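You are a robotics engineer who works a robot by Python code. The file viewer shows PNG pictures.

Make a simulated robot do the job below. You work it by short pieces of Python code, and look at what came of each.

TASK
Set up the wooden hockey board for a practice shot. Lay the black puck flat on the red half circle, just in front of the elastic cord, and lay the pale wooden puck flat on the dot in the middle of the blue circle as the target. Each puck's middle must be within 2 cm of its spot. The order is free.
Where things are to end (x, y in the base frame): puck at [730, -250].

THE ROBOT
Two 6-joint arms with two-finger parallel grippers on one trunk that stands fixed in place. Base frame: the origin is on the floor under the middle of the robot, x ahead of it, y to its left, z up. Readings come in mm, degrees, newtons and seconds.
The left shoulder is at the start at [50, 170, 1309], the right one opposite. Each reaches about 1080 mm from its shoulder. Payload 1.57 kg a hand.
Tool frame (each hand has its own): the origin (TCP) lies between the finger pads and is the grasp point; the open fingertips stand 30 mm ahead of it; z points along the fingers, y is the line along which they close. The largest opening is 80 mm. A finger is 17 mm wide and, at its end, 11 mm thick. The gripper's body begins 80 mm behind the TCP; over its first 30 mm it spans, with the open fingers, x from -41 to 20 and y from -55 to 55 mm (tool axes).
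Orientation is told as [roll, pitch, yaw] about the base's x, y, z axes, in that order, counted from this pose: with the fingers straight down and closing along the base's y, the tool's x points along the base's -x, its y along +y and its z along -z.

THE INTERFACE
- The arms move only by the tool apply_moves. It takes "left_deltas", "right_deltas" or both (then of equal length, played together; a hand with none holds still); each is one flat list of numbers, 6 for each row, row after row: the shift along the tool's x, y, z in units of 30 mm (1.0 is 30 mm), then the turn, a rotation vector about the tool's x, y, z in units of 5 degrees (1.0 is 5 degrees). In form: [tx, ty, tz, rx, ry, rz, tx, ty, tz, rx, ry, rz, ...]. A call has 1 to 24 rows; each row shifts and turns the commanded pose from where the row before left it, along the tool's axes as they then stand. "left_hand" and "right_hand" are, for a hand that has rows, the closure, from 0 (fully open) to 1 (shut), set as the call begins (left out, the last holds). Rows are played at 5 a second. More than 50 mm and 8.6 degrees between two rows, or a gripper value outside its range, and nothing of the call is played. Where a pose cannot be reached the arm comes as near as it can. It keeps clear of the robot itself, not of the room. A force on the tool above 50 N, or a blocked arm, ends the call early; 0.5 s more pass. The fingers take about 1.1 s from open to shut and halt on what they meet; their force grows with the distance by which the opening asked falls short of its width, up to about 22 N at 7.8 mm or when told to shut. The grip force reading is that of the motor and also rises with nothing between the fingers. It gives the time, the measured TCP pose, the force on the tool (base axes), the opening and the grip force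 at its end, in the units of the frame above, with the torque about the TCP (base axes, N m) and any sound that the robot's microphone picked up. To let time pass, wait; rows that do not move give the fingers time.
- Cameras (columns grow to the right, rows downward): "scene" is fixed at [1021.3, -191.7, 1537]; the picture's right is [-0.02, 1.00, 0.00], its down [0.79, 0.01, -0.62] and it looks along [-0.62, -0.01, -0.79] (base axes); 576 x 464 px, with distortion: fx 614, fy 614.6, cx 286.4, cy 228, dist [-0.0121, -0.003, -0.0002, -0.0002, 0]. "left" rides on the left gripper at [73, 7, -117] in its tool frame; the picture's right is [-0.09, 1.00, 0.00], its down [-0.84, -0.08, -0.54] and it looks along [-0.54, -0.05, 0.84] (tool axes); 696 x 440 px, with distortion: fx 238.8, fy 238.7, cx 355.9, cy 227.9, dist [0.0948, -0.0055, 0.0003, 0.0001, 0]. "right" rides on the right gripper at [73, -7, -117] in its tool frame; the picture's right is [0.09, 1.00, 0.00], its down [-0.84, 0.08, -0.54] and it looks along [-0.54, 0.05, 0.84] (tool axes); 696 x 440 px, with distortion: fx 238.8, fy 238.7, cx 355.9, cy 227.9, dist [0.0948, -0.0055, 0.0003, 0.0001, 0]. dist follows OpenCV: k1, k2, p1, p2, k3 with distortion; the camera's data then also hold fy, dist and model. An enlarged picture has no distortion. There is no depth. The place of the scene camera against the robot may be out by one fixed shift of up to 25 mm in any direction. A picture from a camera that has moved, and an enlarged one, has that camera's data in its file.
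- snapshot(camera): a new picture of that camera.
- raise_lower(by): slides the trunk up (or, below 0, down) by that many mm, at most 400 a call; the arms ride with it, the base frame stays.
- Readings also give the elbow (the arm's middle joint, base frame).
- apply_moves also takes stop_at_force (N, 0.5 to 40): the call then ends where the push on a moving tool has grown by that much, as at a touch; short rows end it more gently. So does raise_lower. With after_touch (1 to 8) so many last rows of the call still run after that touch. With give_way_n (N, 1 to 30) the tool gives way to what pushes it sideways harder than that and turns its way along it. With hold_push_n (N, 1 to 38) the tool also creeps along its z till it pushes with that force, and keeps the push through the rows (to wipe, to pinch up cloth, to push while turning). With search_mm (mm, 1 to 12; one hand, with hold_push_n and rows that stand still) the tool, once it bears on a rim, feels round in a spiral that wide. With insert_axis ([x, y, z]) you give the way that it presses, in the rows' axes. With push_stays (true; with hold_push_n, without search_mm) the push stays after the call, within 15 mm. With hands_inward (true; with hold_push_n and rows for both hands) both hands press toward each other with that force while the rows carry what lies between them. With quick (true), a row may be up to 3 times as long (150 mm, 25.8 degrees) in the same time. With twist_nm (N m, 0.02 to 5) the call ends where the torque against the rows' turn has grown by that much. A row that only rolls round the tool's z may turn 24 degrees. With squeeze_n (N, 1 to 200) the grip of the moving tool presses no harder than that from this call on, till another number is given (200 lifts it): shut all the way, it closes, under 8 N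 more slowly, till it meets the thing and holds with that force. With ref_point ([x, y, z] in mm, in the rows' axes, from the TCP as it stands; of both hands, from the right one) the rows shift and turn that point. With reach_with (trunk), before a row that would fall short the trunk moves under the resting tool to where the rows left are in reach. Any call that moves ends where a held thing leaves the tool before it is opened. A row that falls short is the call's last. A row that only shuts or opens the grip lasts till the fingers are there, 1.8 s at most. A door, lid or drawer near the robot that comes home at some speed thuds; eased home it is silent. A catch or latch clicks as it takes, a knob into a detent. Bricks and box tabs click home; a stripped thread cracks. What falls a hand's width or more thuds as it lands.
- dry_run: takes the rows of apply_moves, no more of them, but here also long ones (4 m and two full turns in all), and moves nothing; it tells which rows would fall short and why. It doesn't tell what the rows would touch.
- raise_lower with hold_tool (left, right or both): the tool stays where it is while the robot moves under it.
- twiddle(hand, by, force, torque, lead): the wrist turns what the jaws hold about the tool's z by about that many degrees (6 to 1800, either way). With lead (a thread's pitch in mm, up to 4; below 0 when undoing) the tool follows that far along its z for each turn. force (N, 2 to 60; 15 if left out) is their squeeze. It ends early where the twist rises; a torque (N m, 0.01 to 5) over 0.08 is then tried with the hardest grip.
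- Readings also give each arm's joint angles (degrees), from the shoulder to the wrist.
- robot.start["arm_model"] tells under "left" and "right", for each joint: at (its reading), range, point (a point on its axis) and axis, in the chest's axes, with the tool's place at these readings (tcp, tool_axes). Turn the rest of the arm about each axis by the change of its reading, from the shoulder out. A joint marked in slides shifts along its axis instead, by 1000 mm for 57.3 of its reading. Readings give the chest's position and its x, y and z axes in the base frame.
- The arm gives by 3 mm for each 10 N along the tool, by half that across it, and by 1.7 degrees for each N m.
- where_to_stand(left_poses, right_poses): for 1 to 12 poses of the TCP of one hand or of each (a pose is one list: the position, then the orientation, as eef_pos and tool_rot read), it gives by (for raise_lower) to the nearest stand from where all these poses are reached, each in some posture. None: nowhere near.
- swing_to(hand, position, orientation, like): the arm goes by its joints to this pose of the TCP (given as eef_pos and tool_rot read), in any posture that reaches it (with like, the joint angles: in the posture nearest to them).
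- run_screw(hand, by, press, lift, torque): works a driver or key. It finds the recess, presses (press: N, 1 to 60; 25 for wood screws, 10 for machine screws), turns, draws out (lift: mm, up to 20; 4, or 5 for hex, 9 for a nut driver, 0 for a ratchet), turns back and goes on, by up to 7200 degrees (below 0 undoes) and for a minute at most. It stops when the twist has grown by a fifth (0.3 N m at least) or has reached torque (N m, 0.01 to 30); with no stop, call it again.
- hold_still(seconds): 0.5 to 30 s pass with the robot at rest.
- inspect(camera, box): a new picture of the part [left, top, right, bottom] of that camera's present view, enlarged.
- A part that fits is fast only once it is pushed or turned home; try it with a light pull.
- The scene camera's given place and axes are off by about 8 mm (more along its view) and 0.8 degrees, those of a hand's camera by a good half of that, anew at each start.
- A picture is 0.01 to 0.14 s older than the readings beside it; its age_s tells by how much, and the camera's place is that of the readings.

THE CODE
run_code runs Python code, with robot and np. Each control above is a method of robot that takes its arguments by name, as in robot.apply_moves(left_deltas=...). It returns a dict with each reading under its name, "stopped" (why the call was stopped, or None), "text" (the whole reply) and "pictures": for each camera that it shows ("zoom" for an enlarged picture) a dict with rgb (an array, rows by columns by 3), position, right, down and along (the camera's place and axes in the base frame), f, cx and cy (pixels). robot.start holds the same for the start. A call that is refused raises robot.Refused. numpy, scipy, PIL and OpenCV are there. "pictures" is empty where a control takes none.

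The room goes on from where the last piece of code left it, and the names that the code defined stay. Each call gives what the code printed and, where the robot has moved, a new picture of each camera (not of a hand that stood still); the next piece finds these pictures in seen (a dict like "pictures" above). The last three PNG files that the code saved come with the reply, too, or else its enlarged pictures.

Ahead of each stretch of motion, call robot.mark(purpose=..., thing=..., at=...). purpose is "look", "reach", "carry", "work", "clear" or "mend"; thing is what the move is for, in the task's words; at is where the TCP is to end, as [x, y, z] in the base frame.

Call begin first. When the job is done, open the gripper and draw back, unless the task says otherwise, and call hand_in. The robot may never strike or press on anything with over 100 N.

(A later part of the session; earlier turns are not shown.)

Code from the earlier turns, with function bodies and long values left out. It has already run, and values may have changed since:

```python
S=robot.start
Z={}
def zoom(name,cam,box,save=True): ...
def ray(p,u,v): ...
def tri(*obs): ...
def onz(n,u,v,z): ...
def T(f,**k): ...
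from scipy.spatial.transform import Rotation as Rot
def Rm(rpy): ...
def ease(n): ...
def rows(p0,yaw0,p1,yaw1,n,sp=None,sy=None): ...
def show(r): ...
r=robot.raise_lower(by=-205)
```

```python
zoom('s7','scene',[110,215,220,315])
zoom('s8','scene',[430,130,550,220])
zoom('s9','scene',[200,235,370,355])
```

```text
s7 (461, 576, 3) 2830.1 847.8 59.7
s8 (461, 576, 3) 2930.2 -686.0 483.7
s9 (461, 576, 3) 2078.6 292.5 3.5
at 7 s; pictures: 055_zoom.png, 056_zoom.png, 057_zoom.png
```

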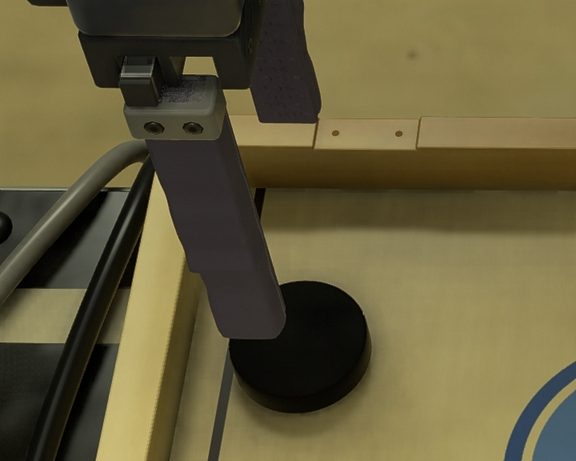

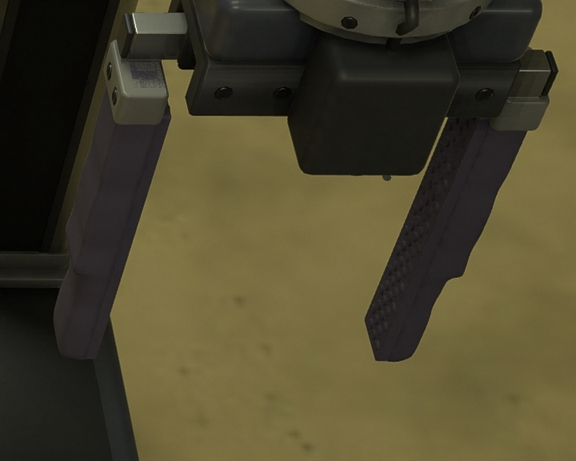

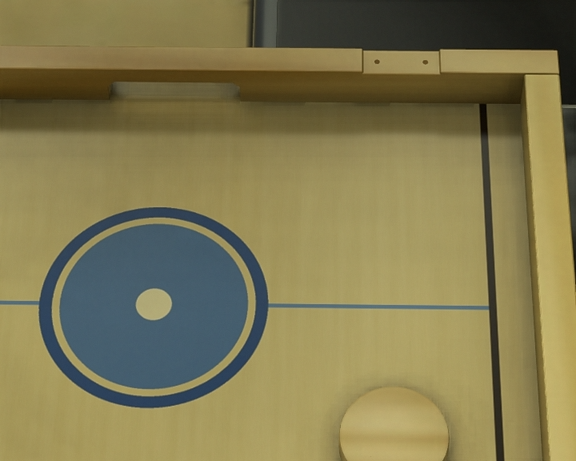

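```python
from scipy.optimize import least_squares
view={'r0':'R0','r1':'R0','r2':'R0','r3':'R0','r4':'R1','r5':'R1','r6':'R2','r7':'R2','l0':'L0','l1':'L0','l2':'L0','l3':'L1','l4':'L2'}
OBS={
'dot':[('s9',153.7,304.3),('r4',287.5,76),('l3',343,195.5),('l4',237,211.5)],
'scr':[('s3',48,68),('l1',63,234),('r2',338,99),('r4',413,250),('l3',310,285),('r7',351,243),('l4',222,302)],
'scr2':[('s3',165,128),('l1',163,271),('r2',410,138),('r4',462,182),('r7',438,152)],
'bb':[('s1',149,372),('r1',127,343),('r5',491,274),('l3',186,208),('r6',539.5,313),('l4',22,225.5)],
'bc':[('s1',433,375),('r4',269,185),('r7',158,153),('l4',160,217),('l3',285,200.5)],
'h1':[('s1',266,41),('r1',265,93),('r5',69.5,140),('r6',71,197.5)],
'h2':[('s1',330,41.5),('r1',325.5,100),('r5',71,45),('r6',66,95.5)],
'h3':[('s9',377,62),('l3',386,67),('l4',237,81)],
'h4':[('s9',425.5,62.5),('l3',416,64.5),('l4',283,76)],
'blk':[('s1',229.5,246),('r1',202.5,267),('r6',397.5,226)],
'pale':[('s2',225,211),('l1',421,113)],
'nut':[('s4',205,281),('l2',157,111),('l3',621,265),('l4',630,283),('r3',313,288)],
'arcL':[('s3',179,277),('r2',405,215),('r4',542,175.5),('r7',558,139)],
'arcR':[('s3',410,281),('r4',596,25)],
'corner':[('l0',140,407),('r2',71,373),('l3',275,421)],
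}
floor=['dot','scr','scr2','bb','bc','arcL','arcR']
# known points: (view,u,v,xyz,sigma mm)
KN=[('s7',290,122,[563-31.1,-362.1,852.9],1.5),('s7',253,337,[563+31.1+8,-362.1,852.9],2.5),
    ('s8',375,360,[455.6,109.3,853.1],2),('s8',97,358,[455.6,29.3,853.1],2),
    ('r6',168,268,[563-31.1,-362.1+7,852.9],1.2),('r6',552,308,[563+31.1,-362.1+7,852.9],1.2)]
def camfix(n,x,VP):
    p=Z[n];A=np.array([p['right'],p['down'],p['along']],float).T;o=np.array(p['position'],float)
    k={'s':0,'r':1,'l':2}[n[0].lower()];e=x[6*k:6*k+6]
    o2=o+A@e[:3];A2=A@Rot.from_rotvec(np.radians(e[3:])).as_matrix()
    if n in view and view[n] in VP:
        w=VP[view[n]];o2=o2+w[:3];A2=Rot.from_rotvec(np.radians(w[3:])).as_matrix()@A2
    return o2,A2
def fit():
    names=list(OBS);vs=sorted(set(view.values()))
    X0=np.array([tri(*OBS[k])[0] if len(OBS[k])>1 else onz(*OBS[k][0],801) for k in names])
    x0=np.r_[np.zeros(18),np.zeros(6*len(vs)),X0.ravel(),801]
    def un(x):
        VP={v:x[18+6*i:24+6*i] for i,v in enumerate(vs)};X=x[18+6*len(vs):-1].reshape(-1,3);return VP,X
    def err(n,u,v,P,x,VP):
        o,A=camfix(n,x,VP);q=A.T@(P-o);p=Z[n]
        return np.array([q[0]/q[2]*p['f']+p['cx']-u,q[1]/q[2]*p['f']+p['cy']-v]),q[2]/p['f']
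    def res(x):
        VP,X=un(x);R=[x[:3]/10,x[3:6]/0.5,x[6:9]/3,x[9:12]/0.35,x[12:15]/3,x[15:18]/0.35]
        for v in vs:R+=[VP[v][:3]/0.5,VP[v][3:]/0.08]
        for k,P in zip(names,X):
            for n,u,v in OBS[k]:
                e,s=err(n,u,v,P,x,VP);R.append(e/1.5)
            if k in floor:R.append([(P[2]-x[-1])/0.3])
        for n,u,v,P,sg in KN:
            e,s=err(n,u,v,np.array(P),x,VP);R.append(e*s/sg)
        return np.concatenate(R)
    s=least_squares(res,x0,loss='soft_l1');x=s.x;VP,X=un(x)
    C=np.linalg.inv(s.jac.T@s.jac);sd=np.sqrt(np.diag(C))
    print('cost',s.cost,'cams',np.round(x[:18].reshape(3,6),2),'floor',x[-1].round(1),sd[-1].round(1))
    for i,(k,P) in enumerate(zip(names,X)):
        print(k,P.round(1),sd[18+6*len(vs)+3*i:][:3].round(1),[np.round(np.linalg.norm(err(n,u,v,P,x,VP)[0]),1) for n,u,v in OBS[k]])
    for n,u,v,P,sg in KN:
        e,s_=err(n,u,v,np.array(P),x,VP);print('known',n,(e*s_).round(1))
    return x,VP
xf,VP=fit()
def onzf(n,u,v,z):
    o,A=camfix(n,xf,VP);p=Z[n];d=A@np.array([(u-p['cx'])/p['f'],(v-p['cy'])/p['f'],1]);return np.round(o+d*(z-o[2])/d[2],1)
```

```text
cost 17.560163013507218 cams [[-2.810e+00  1.033e+01  2.345e+01 -4.200e-01  1.600e-01  1.700e-01]
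 [-4.500e+00  2.490e+00  4.400e+00 -1.600e-01 -2.000e-02 -5.600e-01]
 [ 8.500e-01  6.700e-01  7.090e+00 -6.400e-01  8.000e-02  2.100e-01]] floor 793.8 1.7
dot [ 609.9 -254.3  793.9] [0.8 0.7 1.7] [np.float64(0.2), np.float64(0.4), np.float64(0.1), np.float64(0.4)]
scr [ 693.3 -321.8  793.9] [0.8 0.8 1.7] [np.float64(1.2), np.float64(0.3), np.float64(0.3), np.float64(0.5), np.float64(0.4), np.float64(0.8), np.float64(1.6)]
scr2 [ 709.6 -288.9  793.8] [0.8 0.8 1.7] [np.float64(1.1), np.float64(0.2), np.float64(0.8), np.float64(1.0), np.float64(1.1)]
bb [ 609.9 -382.   793.8] [0.6 0.6 1.7] [np.float64(0.7), np.float64(0.3), np.float64(0.3), np.float64(1.6), np.float64(0.7), np.float64(0.4)]
bc [ 609.7 -299.6  793.9] [0.7 0.7 1.7] [np.float64(0.2), np.float64(0.4), np.float64(0.6), np.float64(0.6), np.float64(1.3)]
h1 [ 505.9 -357.8  814.3] [0.6 0.6 1.7] [np.float64(0.4), np.float64(0.7), np.float64(0.7), np.float64(0.5)]
h2 [ 505.9 -338.3  814.4] [0.7 0.6 1.7] [np.float64(0.2), np.float64(0.1), np.float64(0.1), np.float64(0.2)]
h3 [ 506.6 -166.1  815.5] [1.  0.9 1.7] [np.float64(0.2), np.float64(1.1), np.float64(0.6)]
h4 [ 506.3 -146.1  815.3] [1.  0.9 1.7] [np.float64(0.3), np.float64(0.2), np.float64(0.2)]
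blk [ 572.5 -361.8  802.2] [0.7 0.7 1.8] [np.float64(1.5), np.float64(1.1), np.float64(1.7)]
pale [ 669.1 -161.3  802.6] [1.  0.9 2.2] [np.float64(0.5), np.float64(0.5)]
nut [694.6 -54.7 796.9] [1.1 1.1 2. ] [np.float64(1.0), np.float64(0.6), np.float64(1.1), np.float64(0.9), np.float64(0.6)]
arcL [ 749.9 -281.5  793.7] [0.9 0.9 1.7] [np.float64(0.8), np.float64(0.6), np.float64(0.9), np.float64(0.6)]
arcR [ 750.4 -221.6  793.8] [0.9 1.  1.7] [np.float64(0.2), np.float64(0.4)]
corner [ 833.7 -410.6  816.4] [1.5 1.1 2.1] [np.float64(1.5), np.float64(0.1), np.float64(1.5)]
known s7 [0.1 1.3]
known s7 [ 0.8 -1.2]
known s8 [-0.7  0.3]
known s8 [0.8 0. ]
known r6 [1.1 0.4]
known r6 [-1.  -0.5]
at 7 s; pictures: none, as the robot has not moved
```

```python
print([onzf('r6',u,v,802.3) for u,v in [(304,224),(491,222),(397,135),(396,316)]])
print([onzf('s2',u,v,802.3) for u,v in [(151,211),(299,211),(224,143),(226,279)]])
for z in (797,799,801,803): print(z,onzf('s3',295,267,z),onzf('l1',293,367,z),onzf('r2',480,234,z),onzf('r7',574,145,z))
robot.mark(purpose='reach',thing='black puck',at=[572.5,-361.8,826])
cur=np.array(r['right_eef_pos'])
r=robot.apply_moves(right_deltas=rows(cur,-90,[572.5,-361.8],-90,2));show(r)
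r=robot.raise_lower(by=826-r['right_eef_pos'][2],stop_at_force=4);show(r)
```

```text
[array([ 552.5, -363. ,  802.3]), array([ 592.5, -358.5,  802.3]), array([ 569.9, -342.4,  802.3]), array([ 575.1, -382.4,  802.3])]
[array([ 669.4, -181.4,  802.3]), array([ 668.8, -141. ,  802.3]), array([ 648.5, -161.1,  802.3]), array([ 689. , -161.3,  802.3])]
797 [ 748.3 -251.3  797. ] [ 749.6 -250.3  797. ] [ 753.8 -249.5  797. ] [ 753.4 -282.7  797. ]
799 [ 749.1 -251.2  799. ] [ 749.4 -249.1  799. ] [ 752.  -250.5  799. ] [ 751.4 -282.8  799. ]
801 [ 749.8 -251.   801. ] [ 749.1 -247.9  801. ] [ 750.2 -251.6  801. ] [ 749.4 -282.9  801. ]
803 [ 750.5 -250.9  803. ] [ 748.9 -246.7  803. ] [ 748.4 -252.6  803. ] [ 747.4 -283.   803. ]
stopped None
clock 7.6
right_eef_pos [571.8, -360.6, 883.2]
right_tool_rot [0.0, 0.0, -90.2]
right_ft_force [0.5, 0.1, -0.3]
right_gripper_width 62.2
right_grip_force 0.0
left_eef_pos [448.6, 69.2, 883.1]
left_ft_force [-0.6, -0.8, 0.1]
stopped None
clock 11.7
right_eef_pos [572.2, -361.4, 825.0]
right_tool_rot [0.0, 0.0, -90.2]
right_ft_force [0.1, -1.0, -0.3]
right_gripper_width 62.2
right_grip_force 0.1
left_eef_pos [449.9, 69.3, 826.7]
left_ft_force [-0.1, -0.1, -0.5]
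at 12 s; pictures: scene, right, left
```

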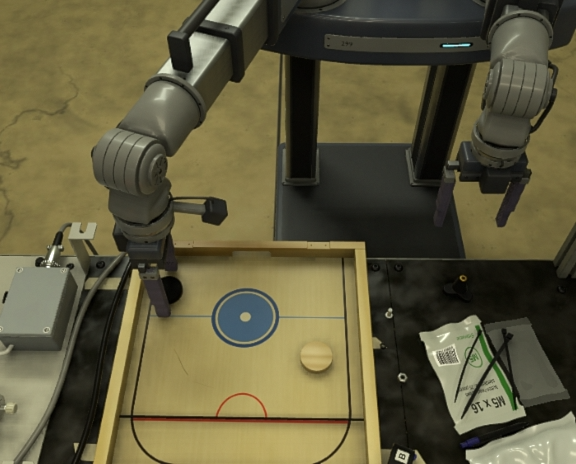

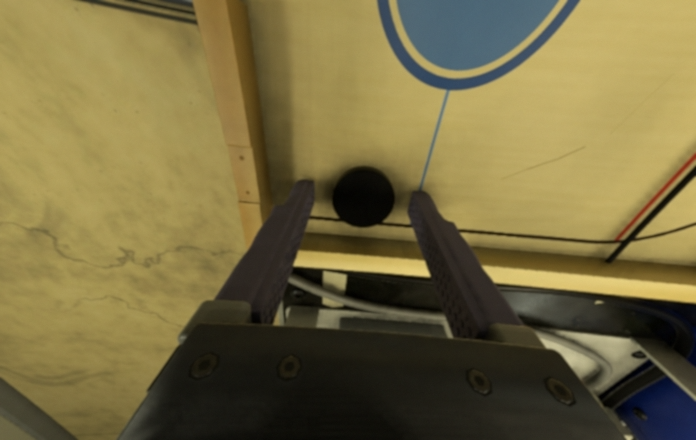

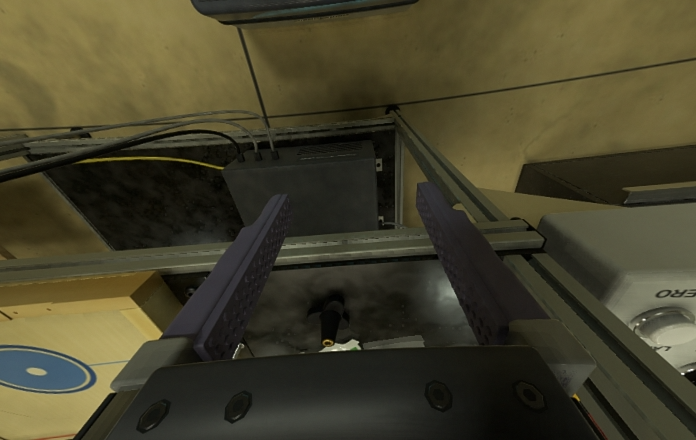

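```python
zoom('r8','right',[280,140,450,250])
zoom('s10','scene',[125,245,215,330])
view['r8']='R3'
```

```text
r8 (441, 696, 3) 965.3 312.5 351.1
s10 (461, 576, 3) 3327.4 919.2 -92.3
at 12 s; pictures: 061_zoom.png, 062_zoom.png
```

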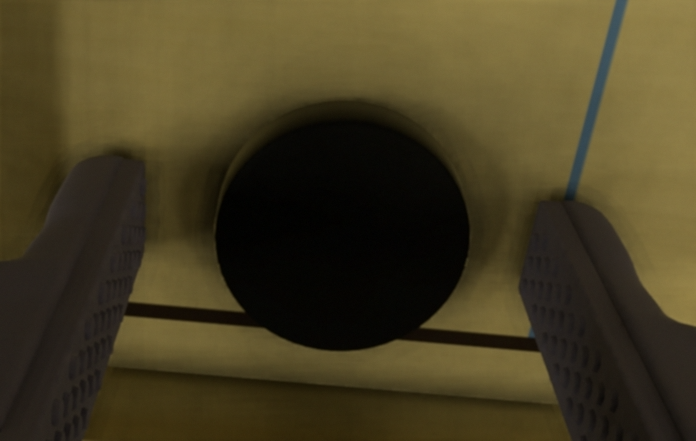

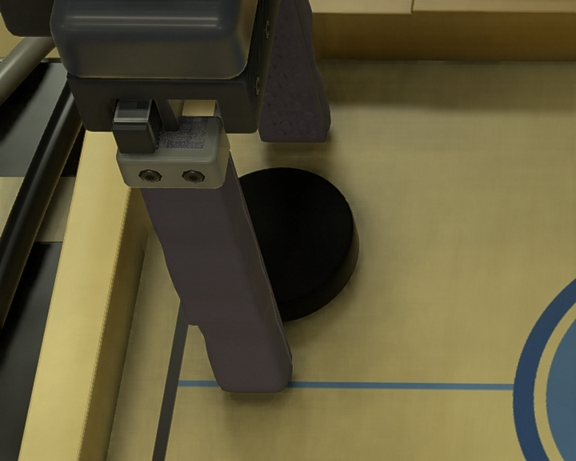

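```python
r=robot.apply_moves(right_deltas=[0]*6,right_hand=1.0,squeeze_n=14);show(r)
if 34<r['right_gripper_width']<43:
    robot.mark(purpose='carry',thing='black puck',at=[726.5,-251.3,825])
    r=robot.raise_lower(by=28);show(r)
```

```text
stopped None
clock 13.3
right_eef_pos [571.8, -361.2, 825.0]
right_tool_rot [0.1, 0.0, -90.0]
right_ft_force [0.0, -0.4, 0.2]
right_gripper_width 40.1
right_grip_force 11.9
left_eef_pos [449.9, 69.3, 826.7]
left_ft_force [-1.0, 0.6, -0.2]
stopped None
clock 14.3
right_eef_pos [572.6, -360.5, 853.4]
right_tool_rot [-0.1, 0.2, -90.3]
right_ft_force [-0.6, -0.1, -0.5]
right_gripper_width 40.1
right_grip_force 12.5
left_eef_pos [448.8, 69.5, 854.0]
left_ft_force [0.0, -1.3, 0.5]
at 14 s; pictures: scene, right, left
```

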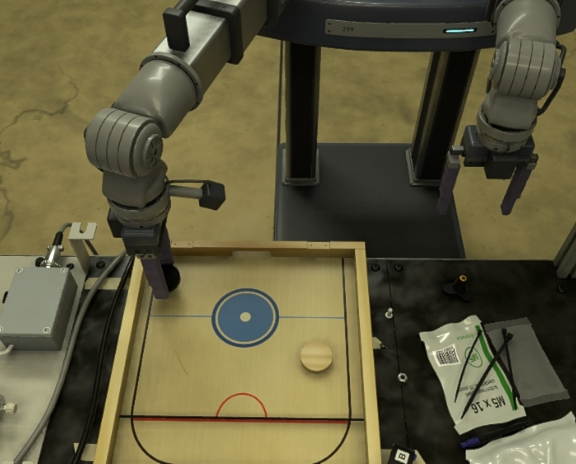

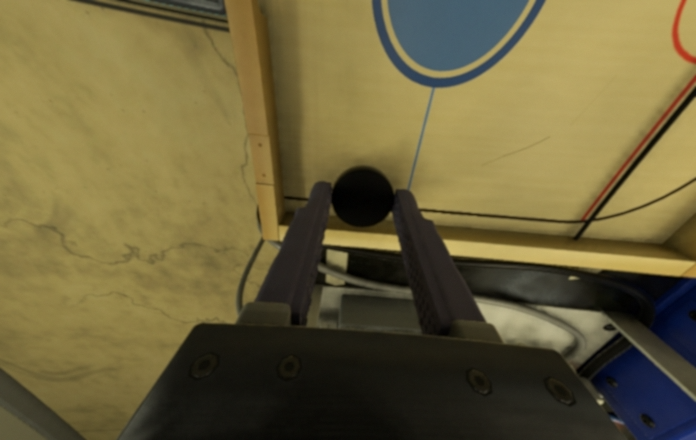

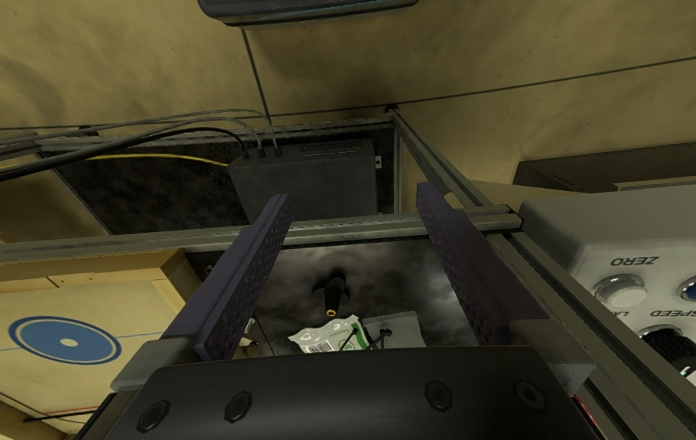

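```python
cur=np.array(r['right_eef_pos'])
rr=rows(cur,-90.2,[725,-251.3],0,13)
d=robot.dry_run(right_deltas=rr);print(d['text'])
r=robot.apply_moves(right_deltas=rr);show(r)
zoom('r9','right',[270,120,460,250]);view['r9']='R4'
zoom('s11','scene',[180,350,310,464])
```

```text
every row is in reach
stopped None
clock 17.4
right_eef_pos [723.0, -252.1, 855.0]
right_tool_rot [-0.2, 0.0, 0.2]
right_ft_force [0.2, -1.1, 0.0]
right_gripper_width 40.1
right_grip_force 12.2
left_eef_pos [448.9, 69.6, 853.9]
left_ft_force [0.3, 0.3, 0.0]
r9 (441, 696, 3) 821.5 317.9 364.4
s11 (461, 576, 3) 2472.7 454.9 -491.1
at 17 s; pictures: scene, right, 068_zoom.png, 069_zoom.png
```

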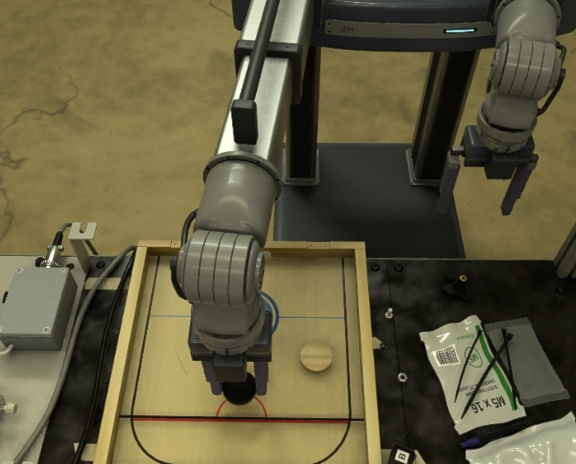

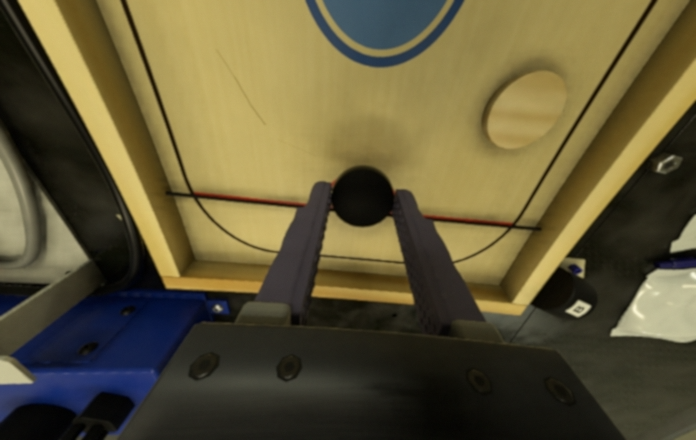

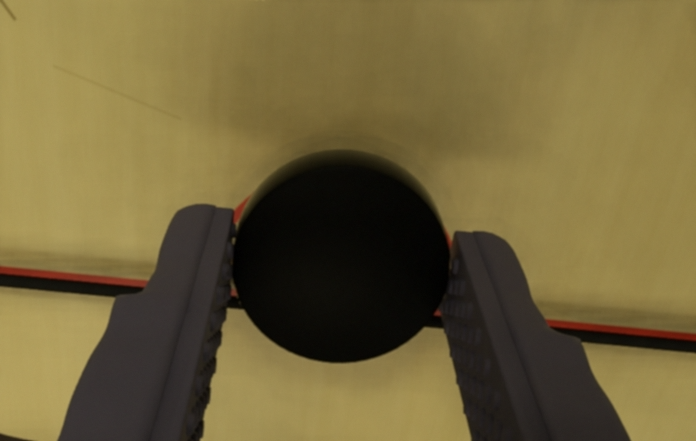

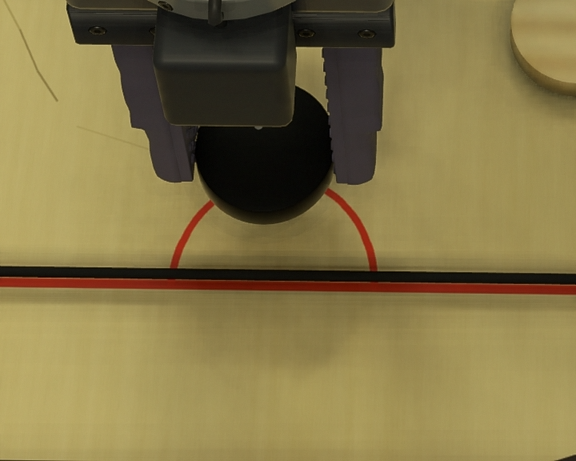

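```python
zt=802.3+30
print('puck r',onzf('r9',340.5,263,zt),onzf('r9',336,362,zt),onzf('r9',234,258,zt),onzf('r9',448,268,zt))
print('puck s',onzf('s11',197,152,zt),onzf('s11',332,152,zt),onzf('s11',264,224,zt-8.5))
for z in (799,801): print('cord',onzf('r9',60,284,z),onzf('r9',640,340,z),onzf('s11',275,275,z),onzf('s11',275,269.5,z))
print('red line',onzf('r9',60,275,793.8),onzf('r9',640,331,793.8),'scr2',onzf('r9',181,119,793.8))
```

```text
puck r [ 721.4 -252.3  832.3] [ 742.9 -250.7  832.3] [ 722.4 -271.7  832.3] [ 720.3 -232.5  832.3]
puck s [ 725.6 -272.9  832.3] [ 725.1 -233.8  832.3] [ 743.5 -252.9  823.8]
cord [ 749.7 -314.1  799. ] [ 750.2 -176.   799. ] [ 749.2 -250.8  799. ] [ 747.5 -250.9  799. ]
cord [ 748.6 -313.5  801. ] [ 749.1 -177.   801. ] [ 749.9 -250.7  801. ] [ 748.3 -250.7  801. ]
red line [ 750.1 -315.5  793.8] [ 750.6 -174.2  793.8] scr2 [ 709.9 -287.2  793.8]
at 17 s; pictures: none, as the robot has not moved
```

```python
r=robot.raise_lower(by=-30,stop_at_force=3);show(r)
```

```text
stopped the force on the tool changed by as much as was asked; the commanded pose is now the measured one
clock 19.9
right_eef_pos [723.3, -253.3, 826.3]
right_tool_rot [-0.2, 0.0, 0.1]
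right_ft_force [0.4, -0.1, -0.3]
right_gripper_width 40.1
right_grip_force 12.3
left_eef_pos [449.3, 69.3, 826.6]
left_ft_force [-0.6, -0.4, 0.3]
at 20 s; pictures: scene, right, left
```

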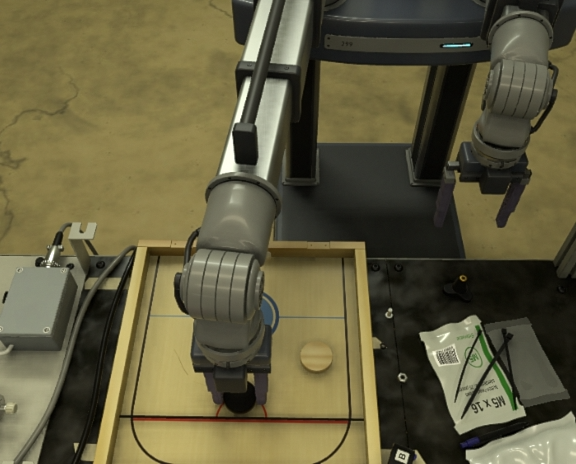

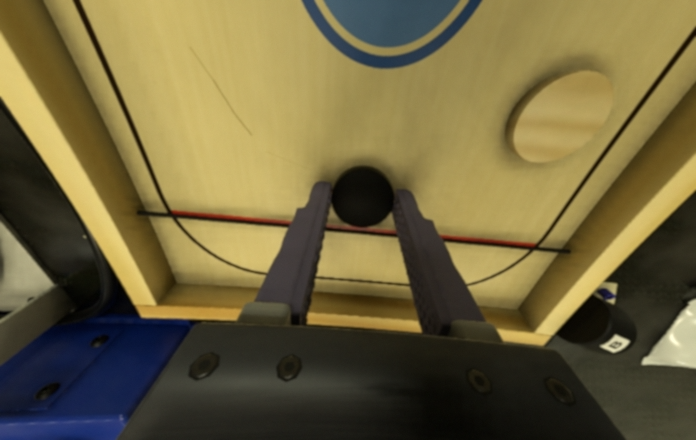

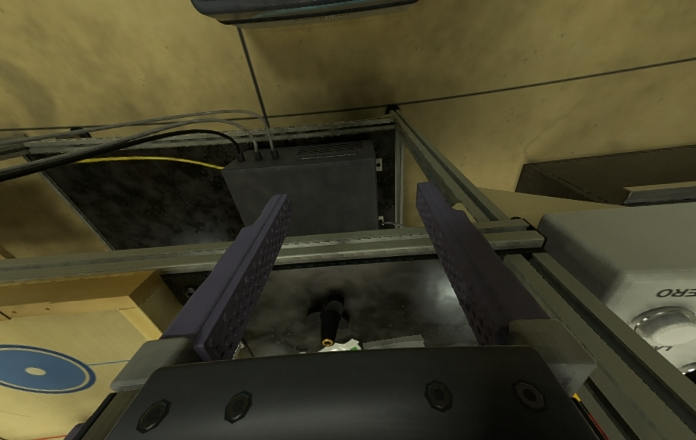

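```python
print('wall R',onzf('s2',425,211,793.8),onzf('s2',430,211,815))
robot.mark(purpose='clear',thing='black puck',at=[723.3,-253.3,854])
r=robot.apply_moves(right_deltas=[0]*6,right_hand=0.26);show(r)
r=robot.raise_lower(by=28);show(r)
robot.mark(purpose='reach',thing='pale wooden puck',at=[669,-161,825.5])
cur=np.array(r['right_eef_pos'])
r=robot.apply_moves(right_deltas=rows(cur,0.1,[669,-161],0.1,6));show(r)
zoom('r10','right',[270,120,460,250]);view['r10']='R5'
zoom('s12','scene',[190,330,370,450])
```

```text
wall R [ 664.2 -105.4  793.8] [ 674.5 -106.7  815. ]
stopped None
clock 20.7
right_eef_pos [724.0, -252.0, 824.4]
right_tool_rot [-0.2, 0.0, 0.1]
right_ft_force [-0.3, -0.3, -0.4]
right_gripper_width 58.9
right_grip_force 0.0
left_eef_pos [449.3, 69.3, 826.7]
left_ft_force [-1.0, -0.3, -0.1]
stopped None
clock 21.7
right_eef_pos [723.9, -252.5, 854.2]
right_tool_rot [-0.2, 0.0, 0.1]
right_ft_force [-0.1, 0.4, 0.5]
right_gripper_width 58.9
right_grip_force 0.0
left_eef_pos [449.6, 70.8, 855.5]
left_ft_force [0.5, 1.0, 0.7]
stopped None
clock 23.4
right_eef_pos [669.3, -161.6, 855.1]
right_tool_rot [-0.3, 0.0, 0.1]
right_ft_force [-0.1, -0.1, 0.8]
right_gripper_width 58.9
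right_grip_force 0.1
left_eef_pos [449.6, 70.8, 855.4]
left_ft_force [0.0, 0.0, 0.2]
r10 (441, 696, 3) 821.5 317.9 364.4
s12 (461, 576, 3) 1960.6 308.3 -287.5
at 23 s; pictures: scene, right, left, 076_zoom.png, 077_zoom.png
```

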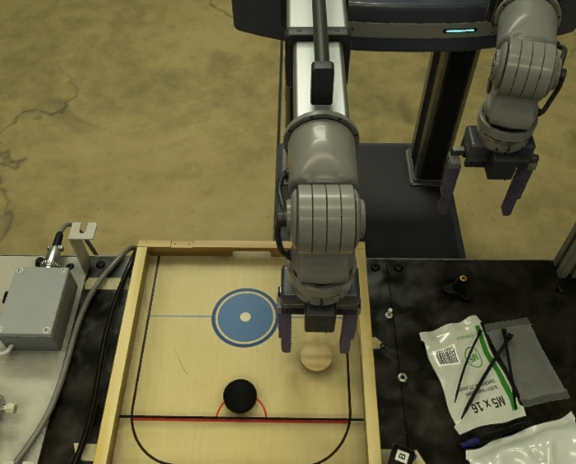

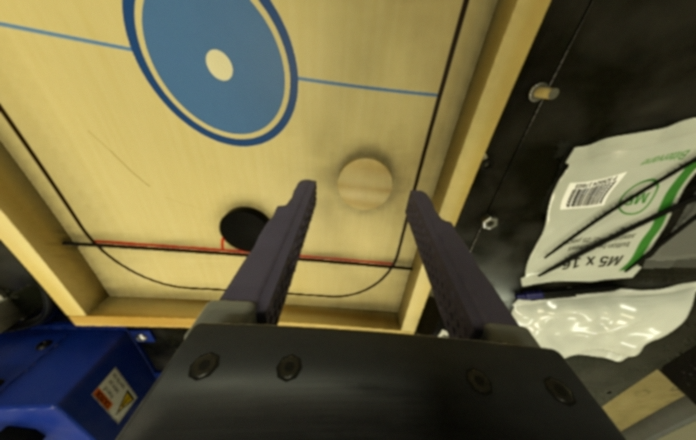

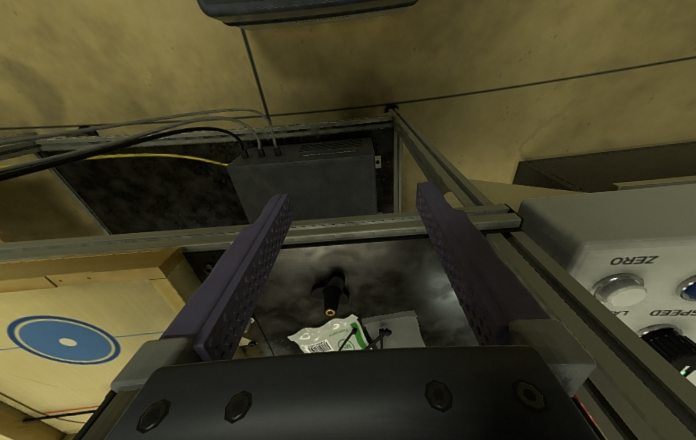

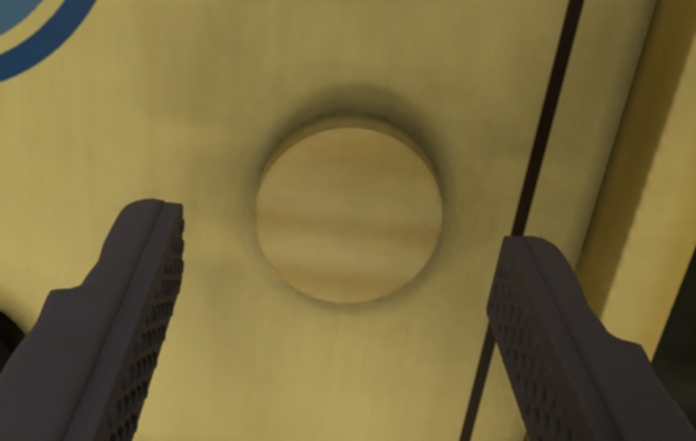

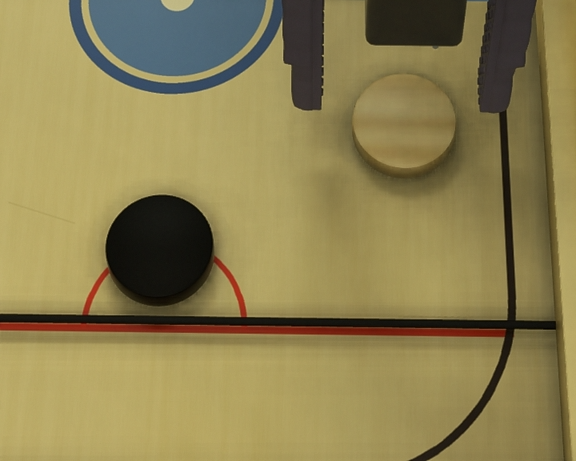

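```python
print('black',onzf('s12',159.5,246,802.3))
a=onzf('r10',352,127,802.3);b=onzf('r10',345,303,802.3);c=onzf('r10',256,213,802.3);d=onzf('r10',442,219,802.3)
pc=np.array([(a[0]+b[0])/2,(c[1]+d[1])/2]);print(a,b,c,d,pc)
if np.linalg.norm(pc-np.array(r['right_eef_pos'][:2]))<3.5:
    r=robot.raise_lower(by=-29.3,stop_at_force=4);show(r)
    if r['right_eef_pos'][2]<828:
        r=robot.apply_moves(right_deltas=[0]*6,right_hand=1.0,squeeze_n=14);show(r)
```

```text
black [ 721.9 -254.5  802.3]
[ 650.5 -161.3  802.3] [ 691.5 -157.9  802.3] [ 671.4 -179.8  802.3] [ 668.5 -139.3  802.3] [ 671.   -159.55]
stopped None
clock 25.7
right_eef_pos [668.1, -161.4, 824.0]
right_tool_rot [-0.2, 0.0, 0.1]
right_ft_force [1.0, -0.1, 0.1]
right_gripper_width 58.9
right_grip_force 0.1
left_eef_pos [449.0, 68.7, 824.2]
left_ft_force [-0.8, 0.4, 0.3]
stopped None
clock 27.1
right_eef_pos [667.9, -161.7, 824.2]
right_tool_rot [-0.2, 0.1, 0.1]
right_ft_force [-0.7, 0.3, 0.5]
right_gripper_width 40.0
right_grip_force 12.2
left_eef_pos [449.4, 69.1, 824.4]
left_ft_force [0.9, 0.2, 0.1]
at 27 s; pictures: scene, right, left
```

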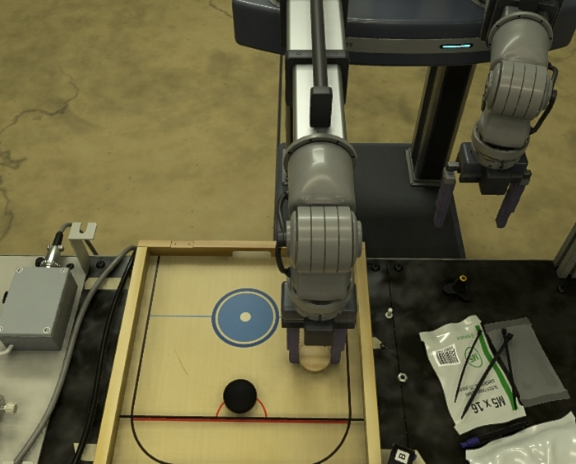

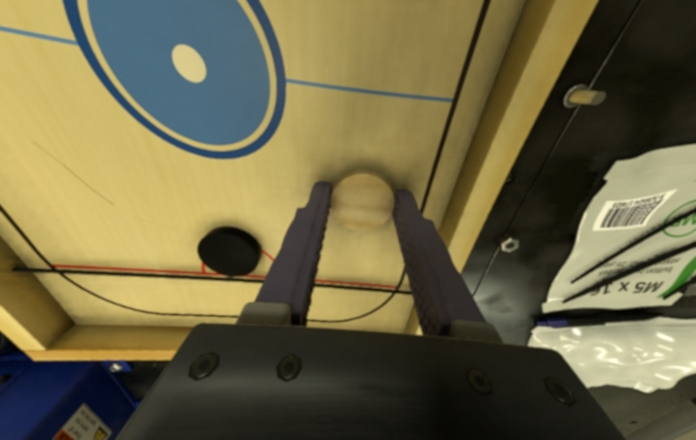

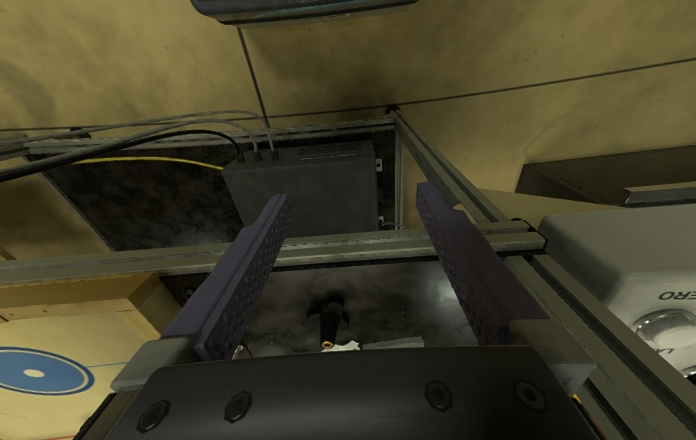

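```python
robot.mark(purpose='carry',thing='pale wooden puck',at=[607.5,-253.8,824.5])
r=robot.raise_lower(by=24);show(r)
cur=np.array(r['right_eef_pos'])
r=robot.apply_moves(right_deltas=rows(cur,0.1,[607.5,-253.8],0.1,6));show(r)
zoom('r11','right',[250,90,480,260]);view['r11']='R6'
zoom('s13','scene',[190,270,310,370])
```

```text
stopped None
clock 27.9
right_eef_pos [667.9, -162.0, 849.5]
right_tool_rot [-0.2, 0.1, 0.1]
right_ft_force [-0.2, -0.2, -0.4]
right_gripper_width 40.0
right_grip_force 12.5
left_eef_pos [450.4, 69.5, 849.6]
left_ft_force [-0.7, 0.4, 0.5]
stopped None
clock 29.4
right_eef_pos [608.2, -253.7, 847.5]
right_tool_rot [-0.2, 0.1, 0.1]
right_ft_force [-0.4, 0.3, -0.4]
right_gripper_width 40.0
right_grip_force 12.1
left_eef_pos [449.9, 68.9, 849.7]
left_ft_force [0.3, -0.4, -0.7]
r11 (441, 696, 3) 633.5 325.2 355.5
s13 (461, 576, 3) 2827.8 455.7 -193.2
at 29 s; pictures: scene, right, left, 084_zoom.png, 085_zoom.png
```

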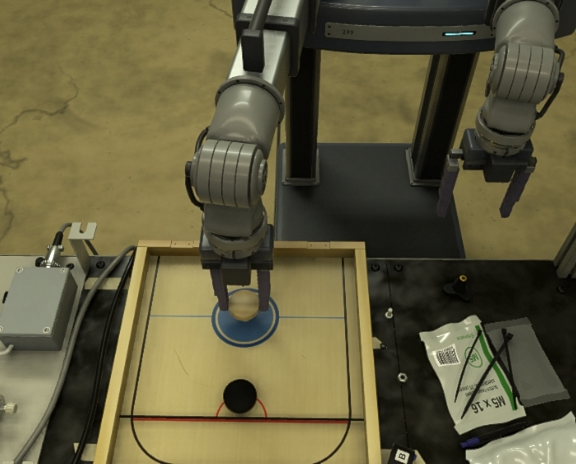

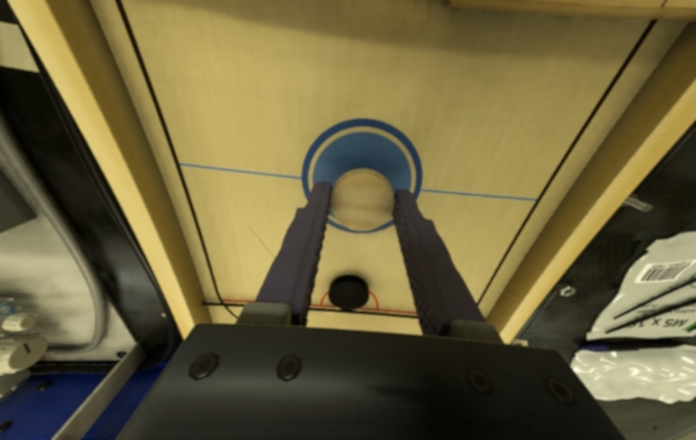

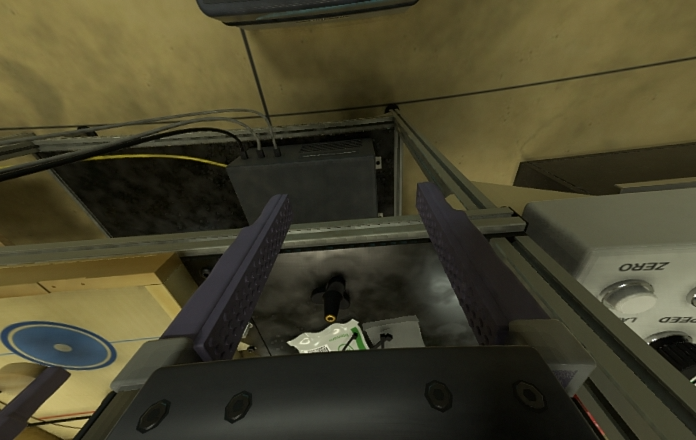

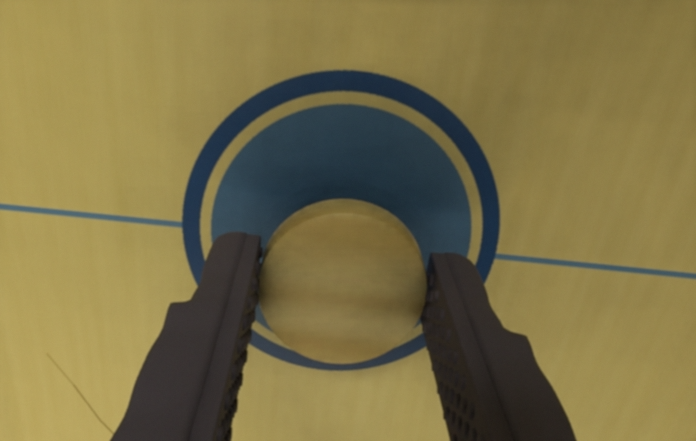

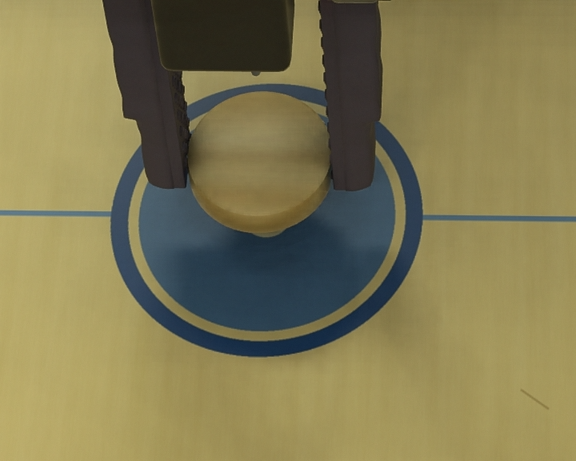

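```python
zt=802.3+23.3
pp=(onzf('r11',344,212,zt)+onzf('r11',340,364,zt))/2; cc=(onzf('r11',182,224,793.8)+onzf('r11',497,256,793.8))/2
print(pp,cc,onzf('s13',260,154,zt))
r=robot.raise_lower(by=-23.5,stop_at_force=3);show(r)
if r['right_eef_pos'][2]<826.8:
    robot.mark(purpose='clear',thing='pale wooden puck',at=[608,-254,985])
    r=robot.apply_moves(right_deltas=[0]*6,right_hand=0.0);show(r)
    r=robot.raise_lower(by=160);show(r)
    zoom('s14','scene',[170,270,330,440])
    zoom('r12','right',[270,70,460,270]);view['r12']='R7'
```

```text
[ 611.5 -253.2  825.6] [ 610.85 -253.    793.8 ] [ 608.  -254.7  825.6]
stopped None
clock 31.4
right_eef_pos [608.1, -253.3, 826.5]
right_tool_rot [-0.2, 0.1, 0.1]
right_ft_force [-0.8, 0.0, -0.4]
right_gripper_width 40.0
right_grip_force 12.3
left_eef_pos [450.2, 69.3, 825.6]
left_ft_force [-0.1, -0.7, -0.2]
stopped None
clock 32.5
right_eef_pos [607.4, -254.5, 824.8]
right_tool_rot [-0.2, 0.1, 0.1]
right_ft_force [0.2, 0.4, 0.2]
right_gripper_width 80.1
right_grip_force 0.1
left_eef_pos [450.2, 67.7, 825.1]
left_ft_force [0.6, -0.4, -0.3]
stopped None
clock 34.7
right_eef_pos [609.2, -254.0, 986.4]
right_tool_rot [-0.2, 0.1, 0.1]
right_ft_force [-0.6, 0.5, 1.1]
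right_gripper_width 80.1
right_grip_force 0.1
left_eef_pos [448.8, 67.9, 987.7]
left_ft_force [-0.5, 0.2, 0.1]
s14 (461, 576, 3) 1661.3 386.6 -113.5
r12 (441, 696, 3) 541.6 328.2 345.3
at 35 s; pictures: scene, right, left, 090_zoom.png, 091_zoom.png
```

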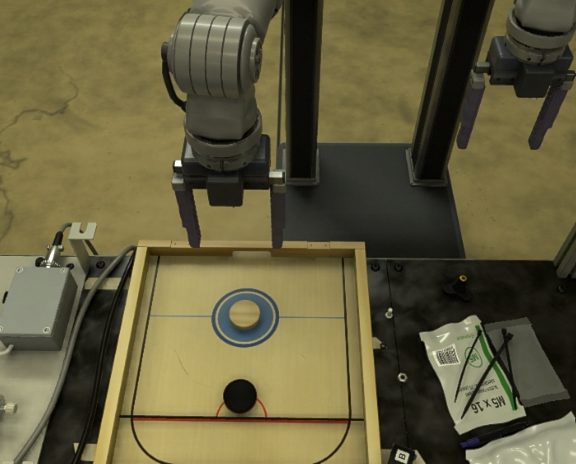

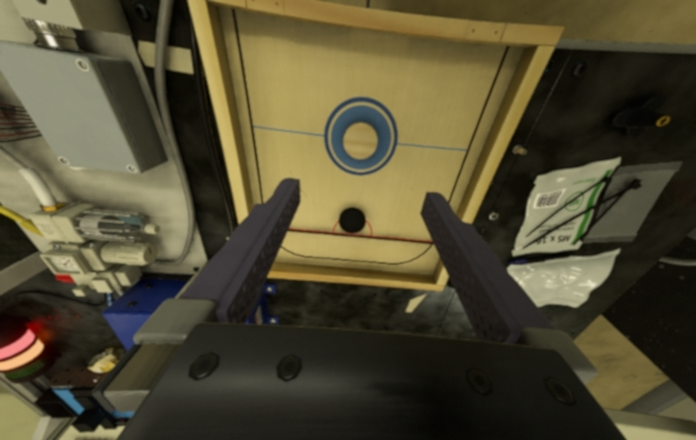

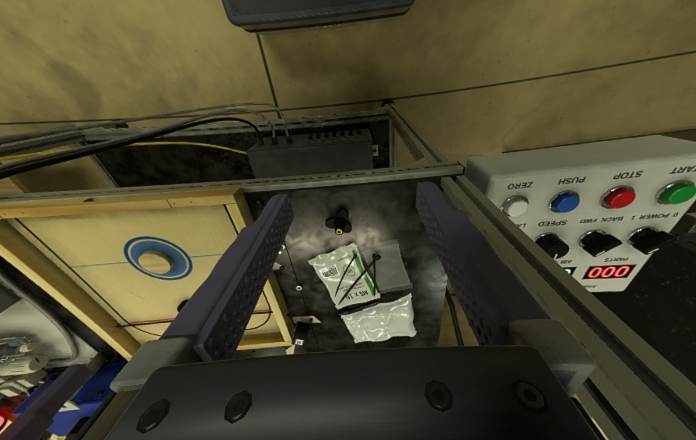

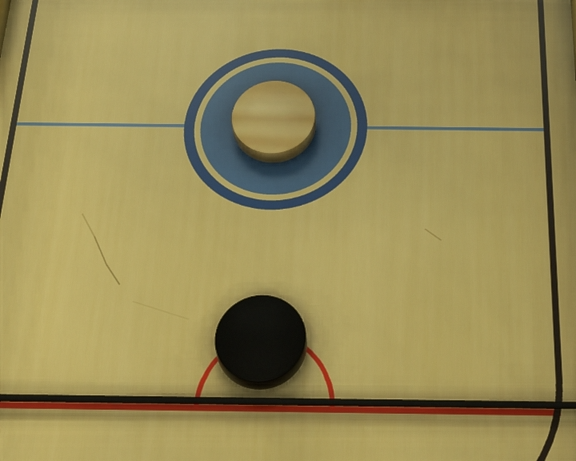

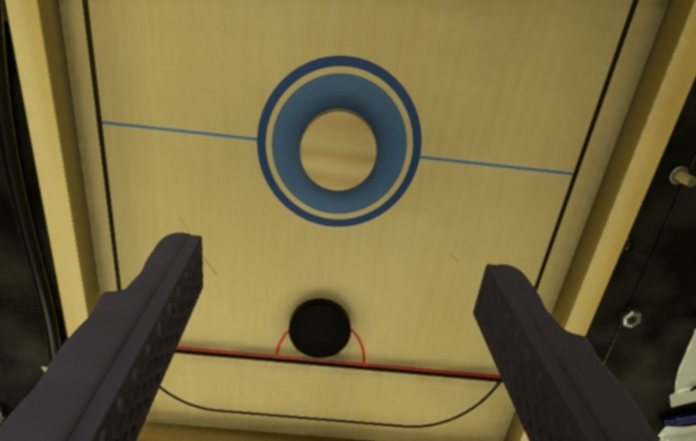

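```python
print('pale',onzf('s14',273.5,117,802.3),onzf('r12',338,151,802.3),'dot',(onzf('s14',184,126,793.8)+onzf('s14',367,128,793.8))/2)
print('black',onzf('s14',260.5,338,802.3),onzf('r12',319.5,331,802.3))
```

```text
pale [ 609.1 -254.9  802.3] [ 609.7 -253.8  802.3] dot [ 609.85 -254.4   793.8 ]
black [ 721.7 -254.6  802.3] [ 723.2 -253.3  802.3]
at 35 s; pictures: none, as the robot has not moved
```

Request:
hand_in()

```text
Handed in.
```

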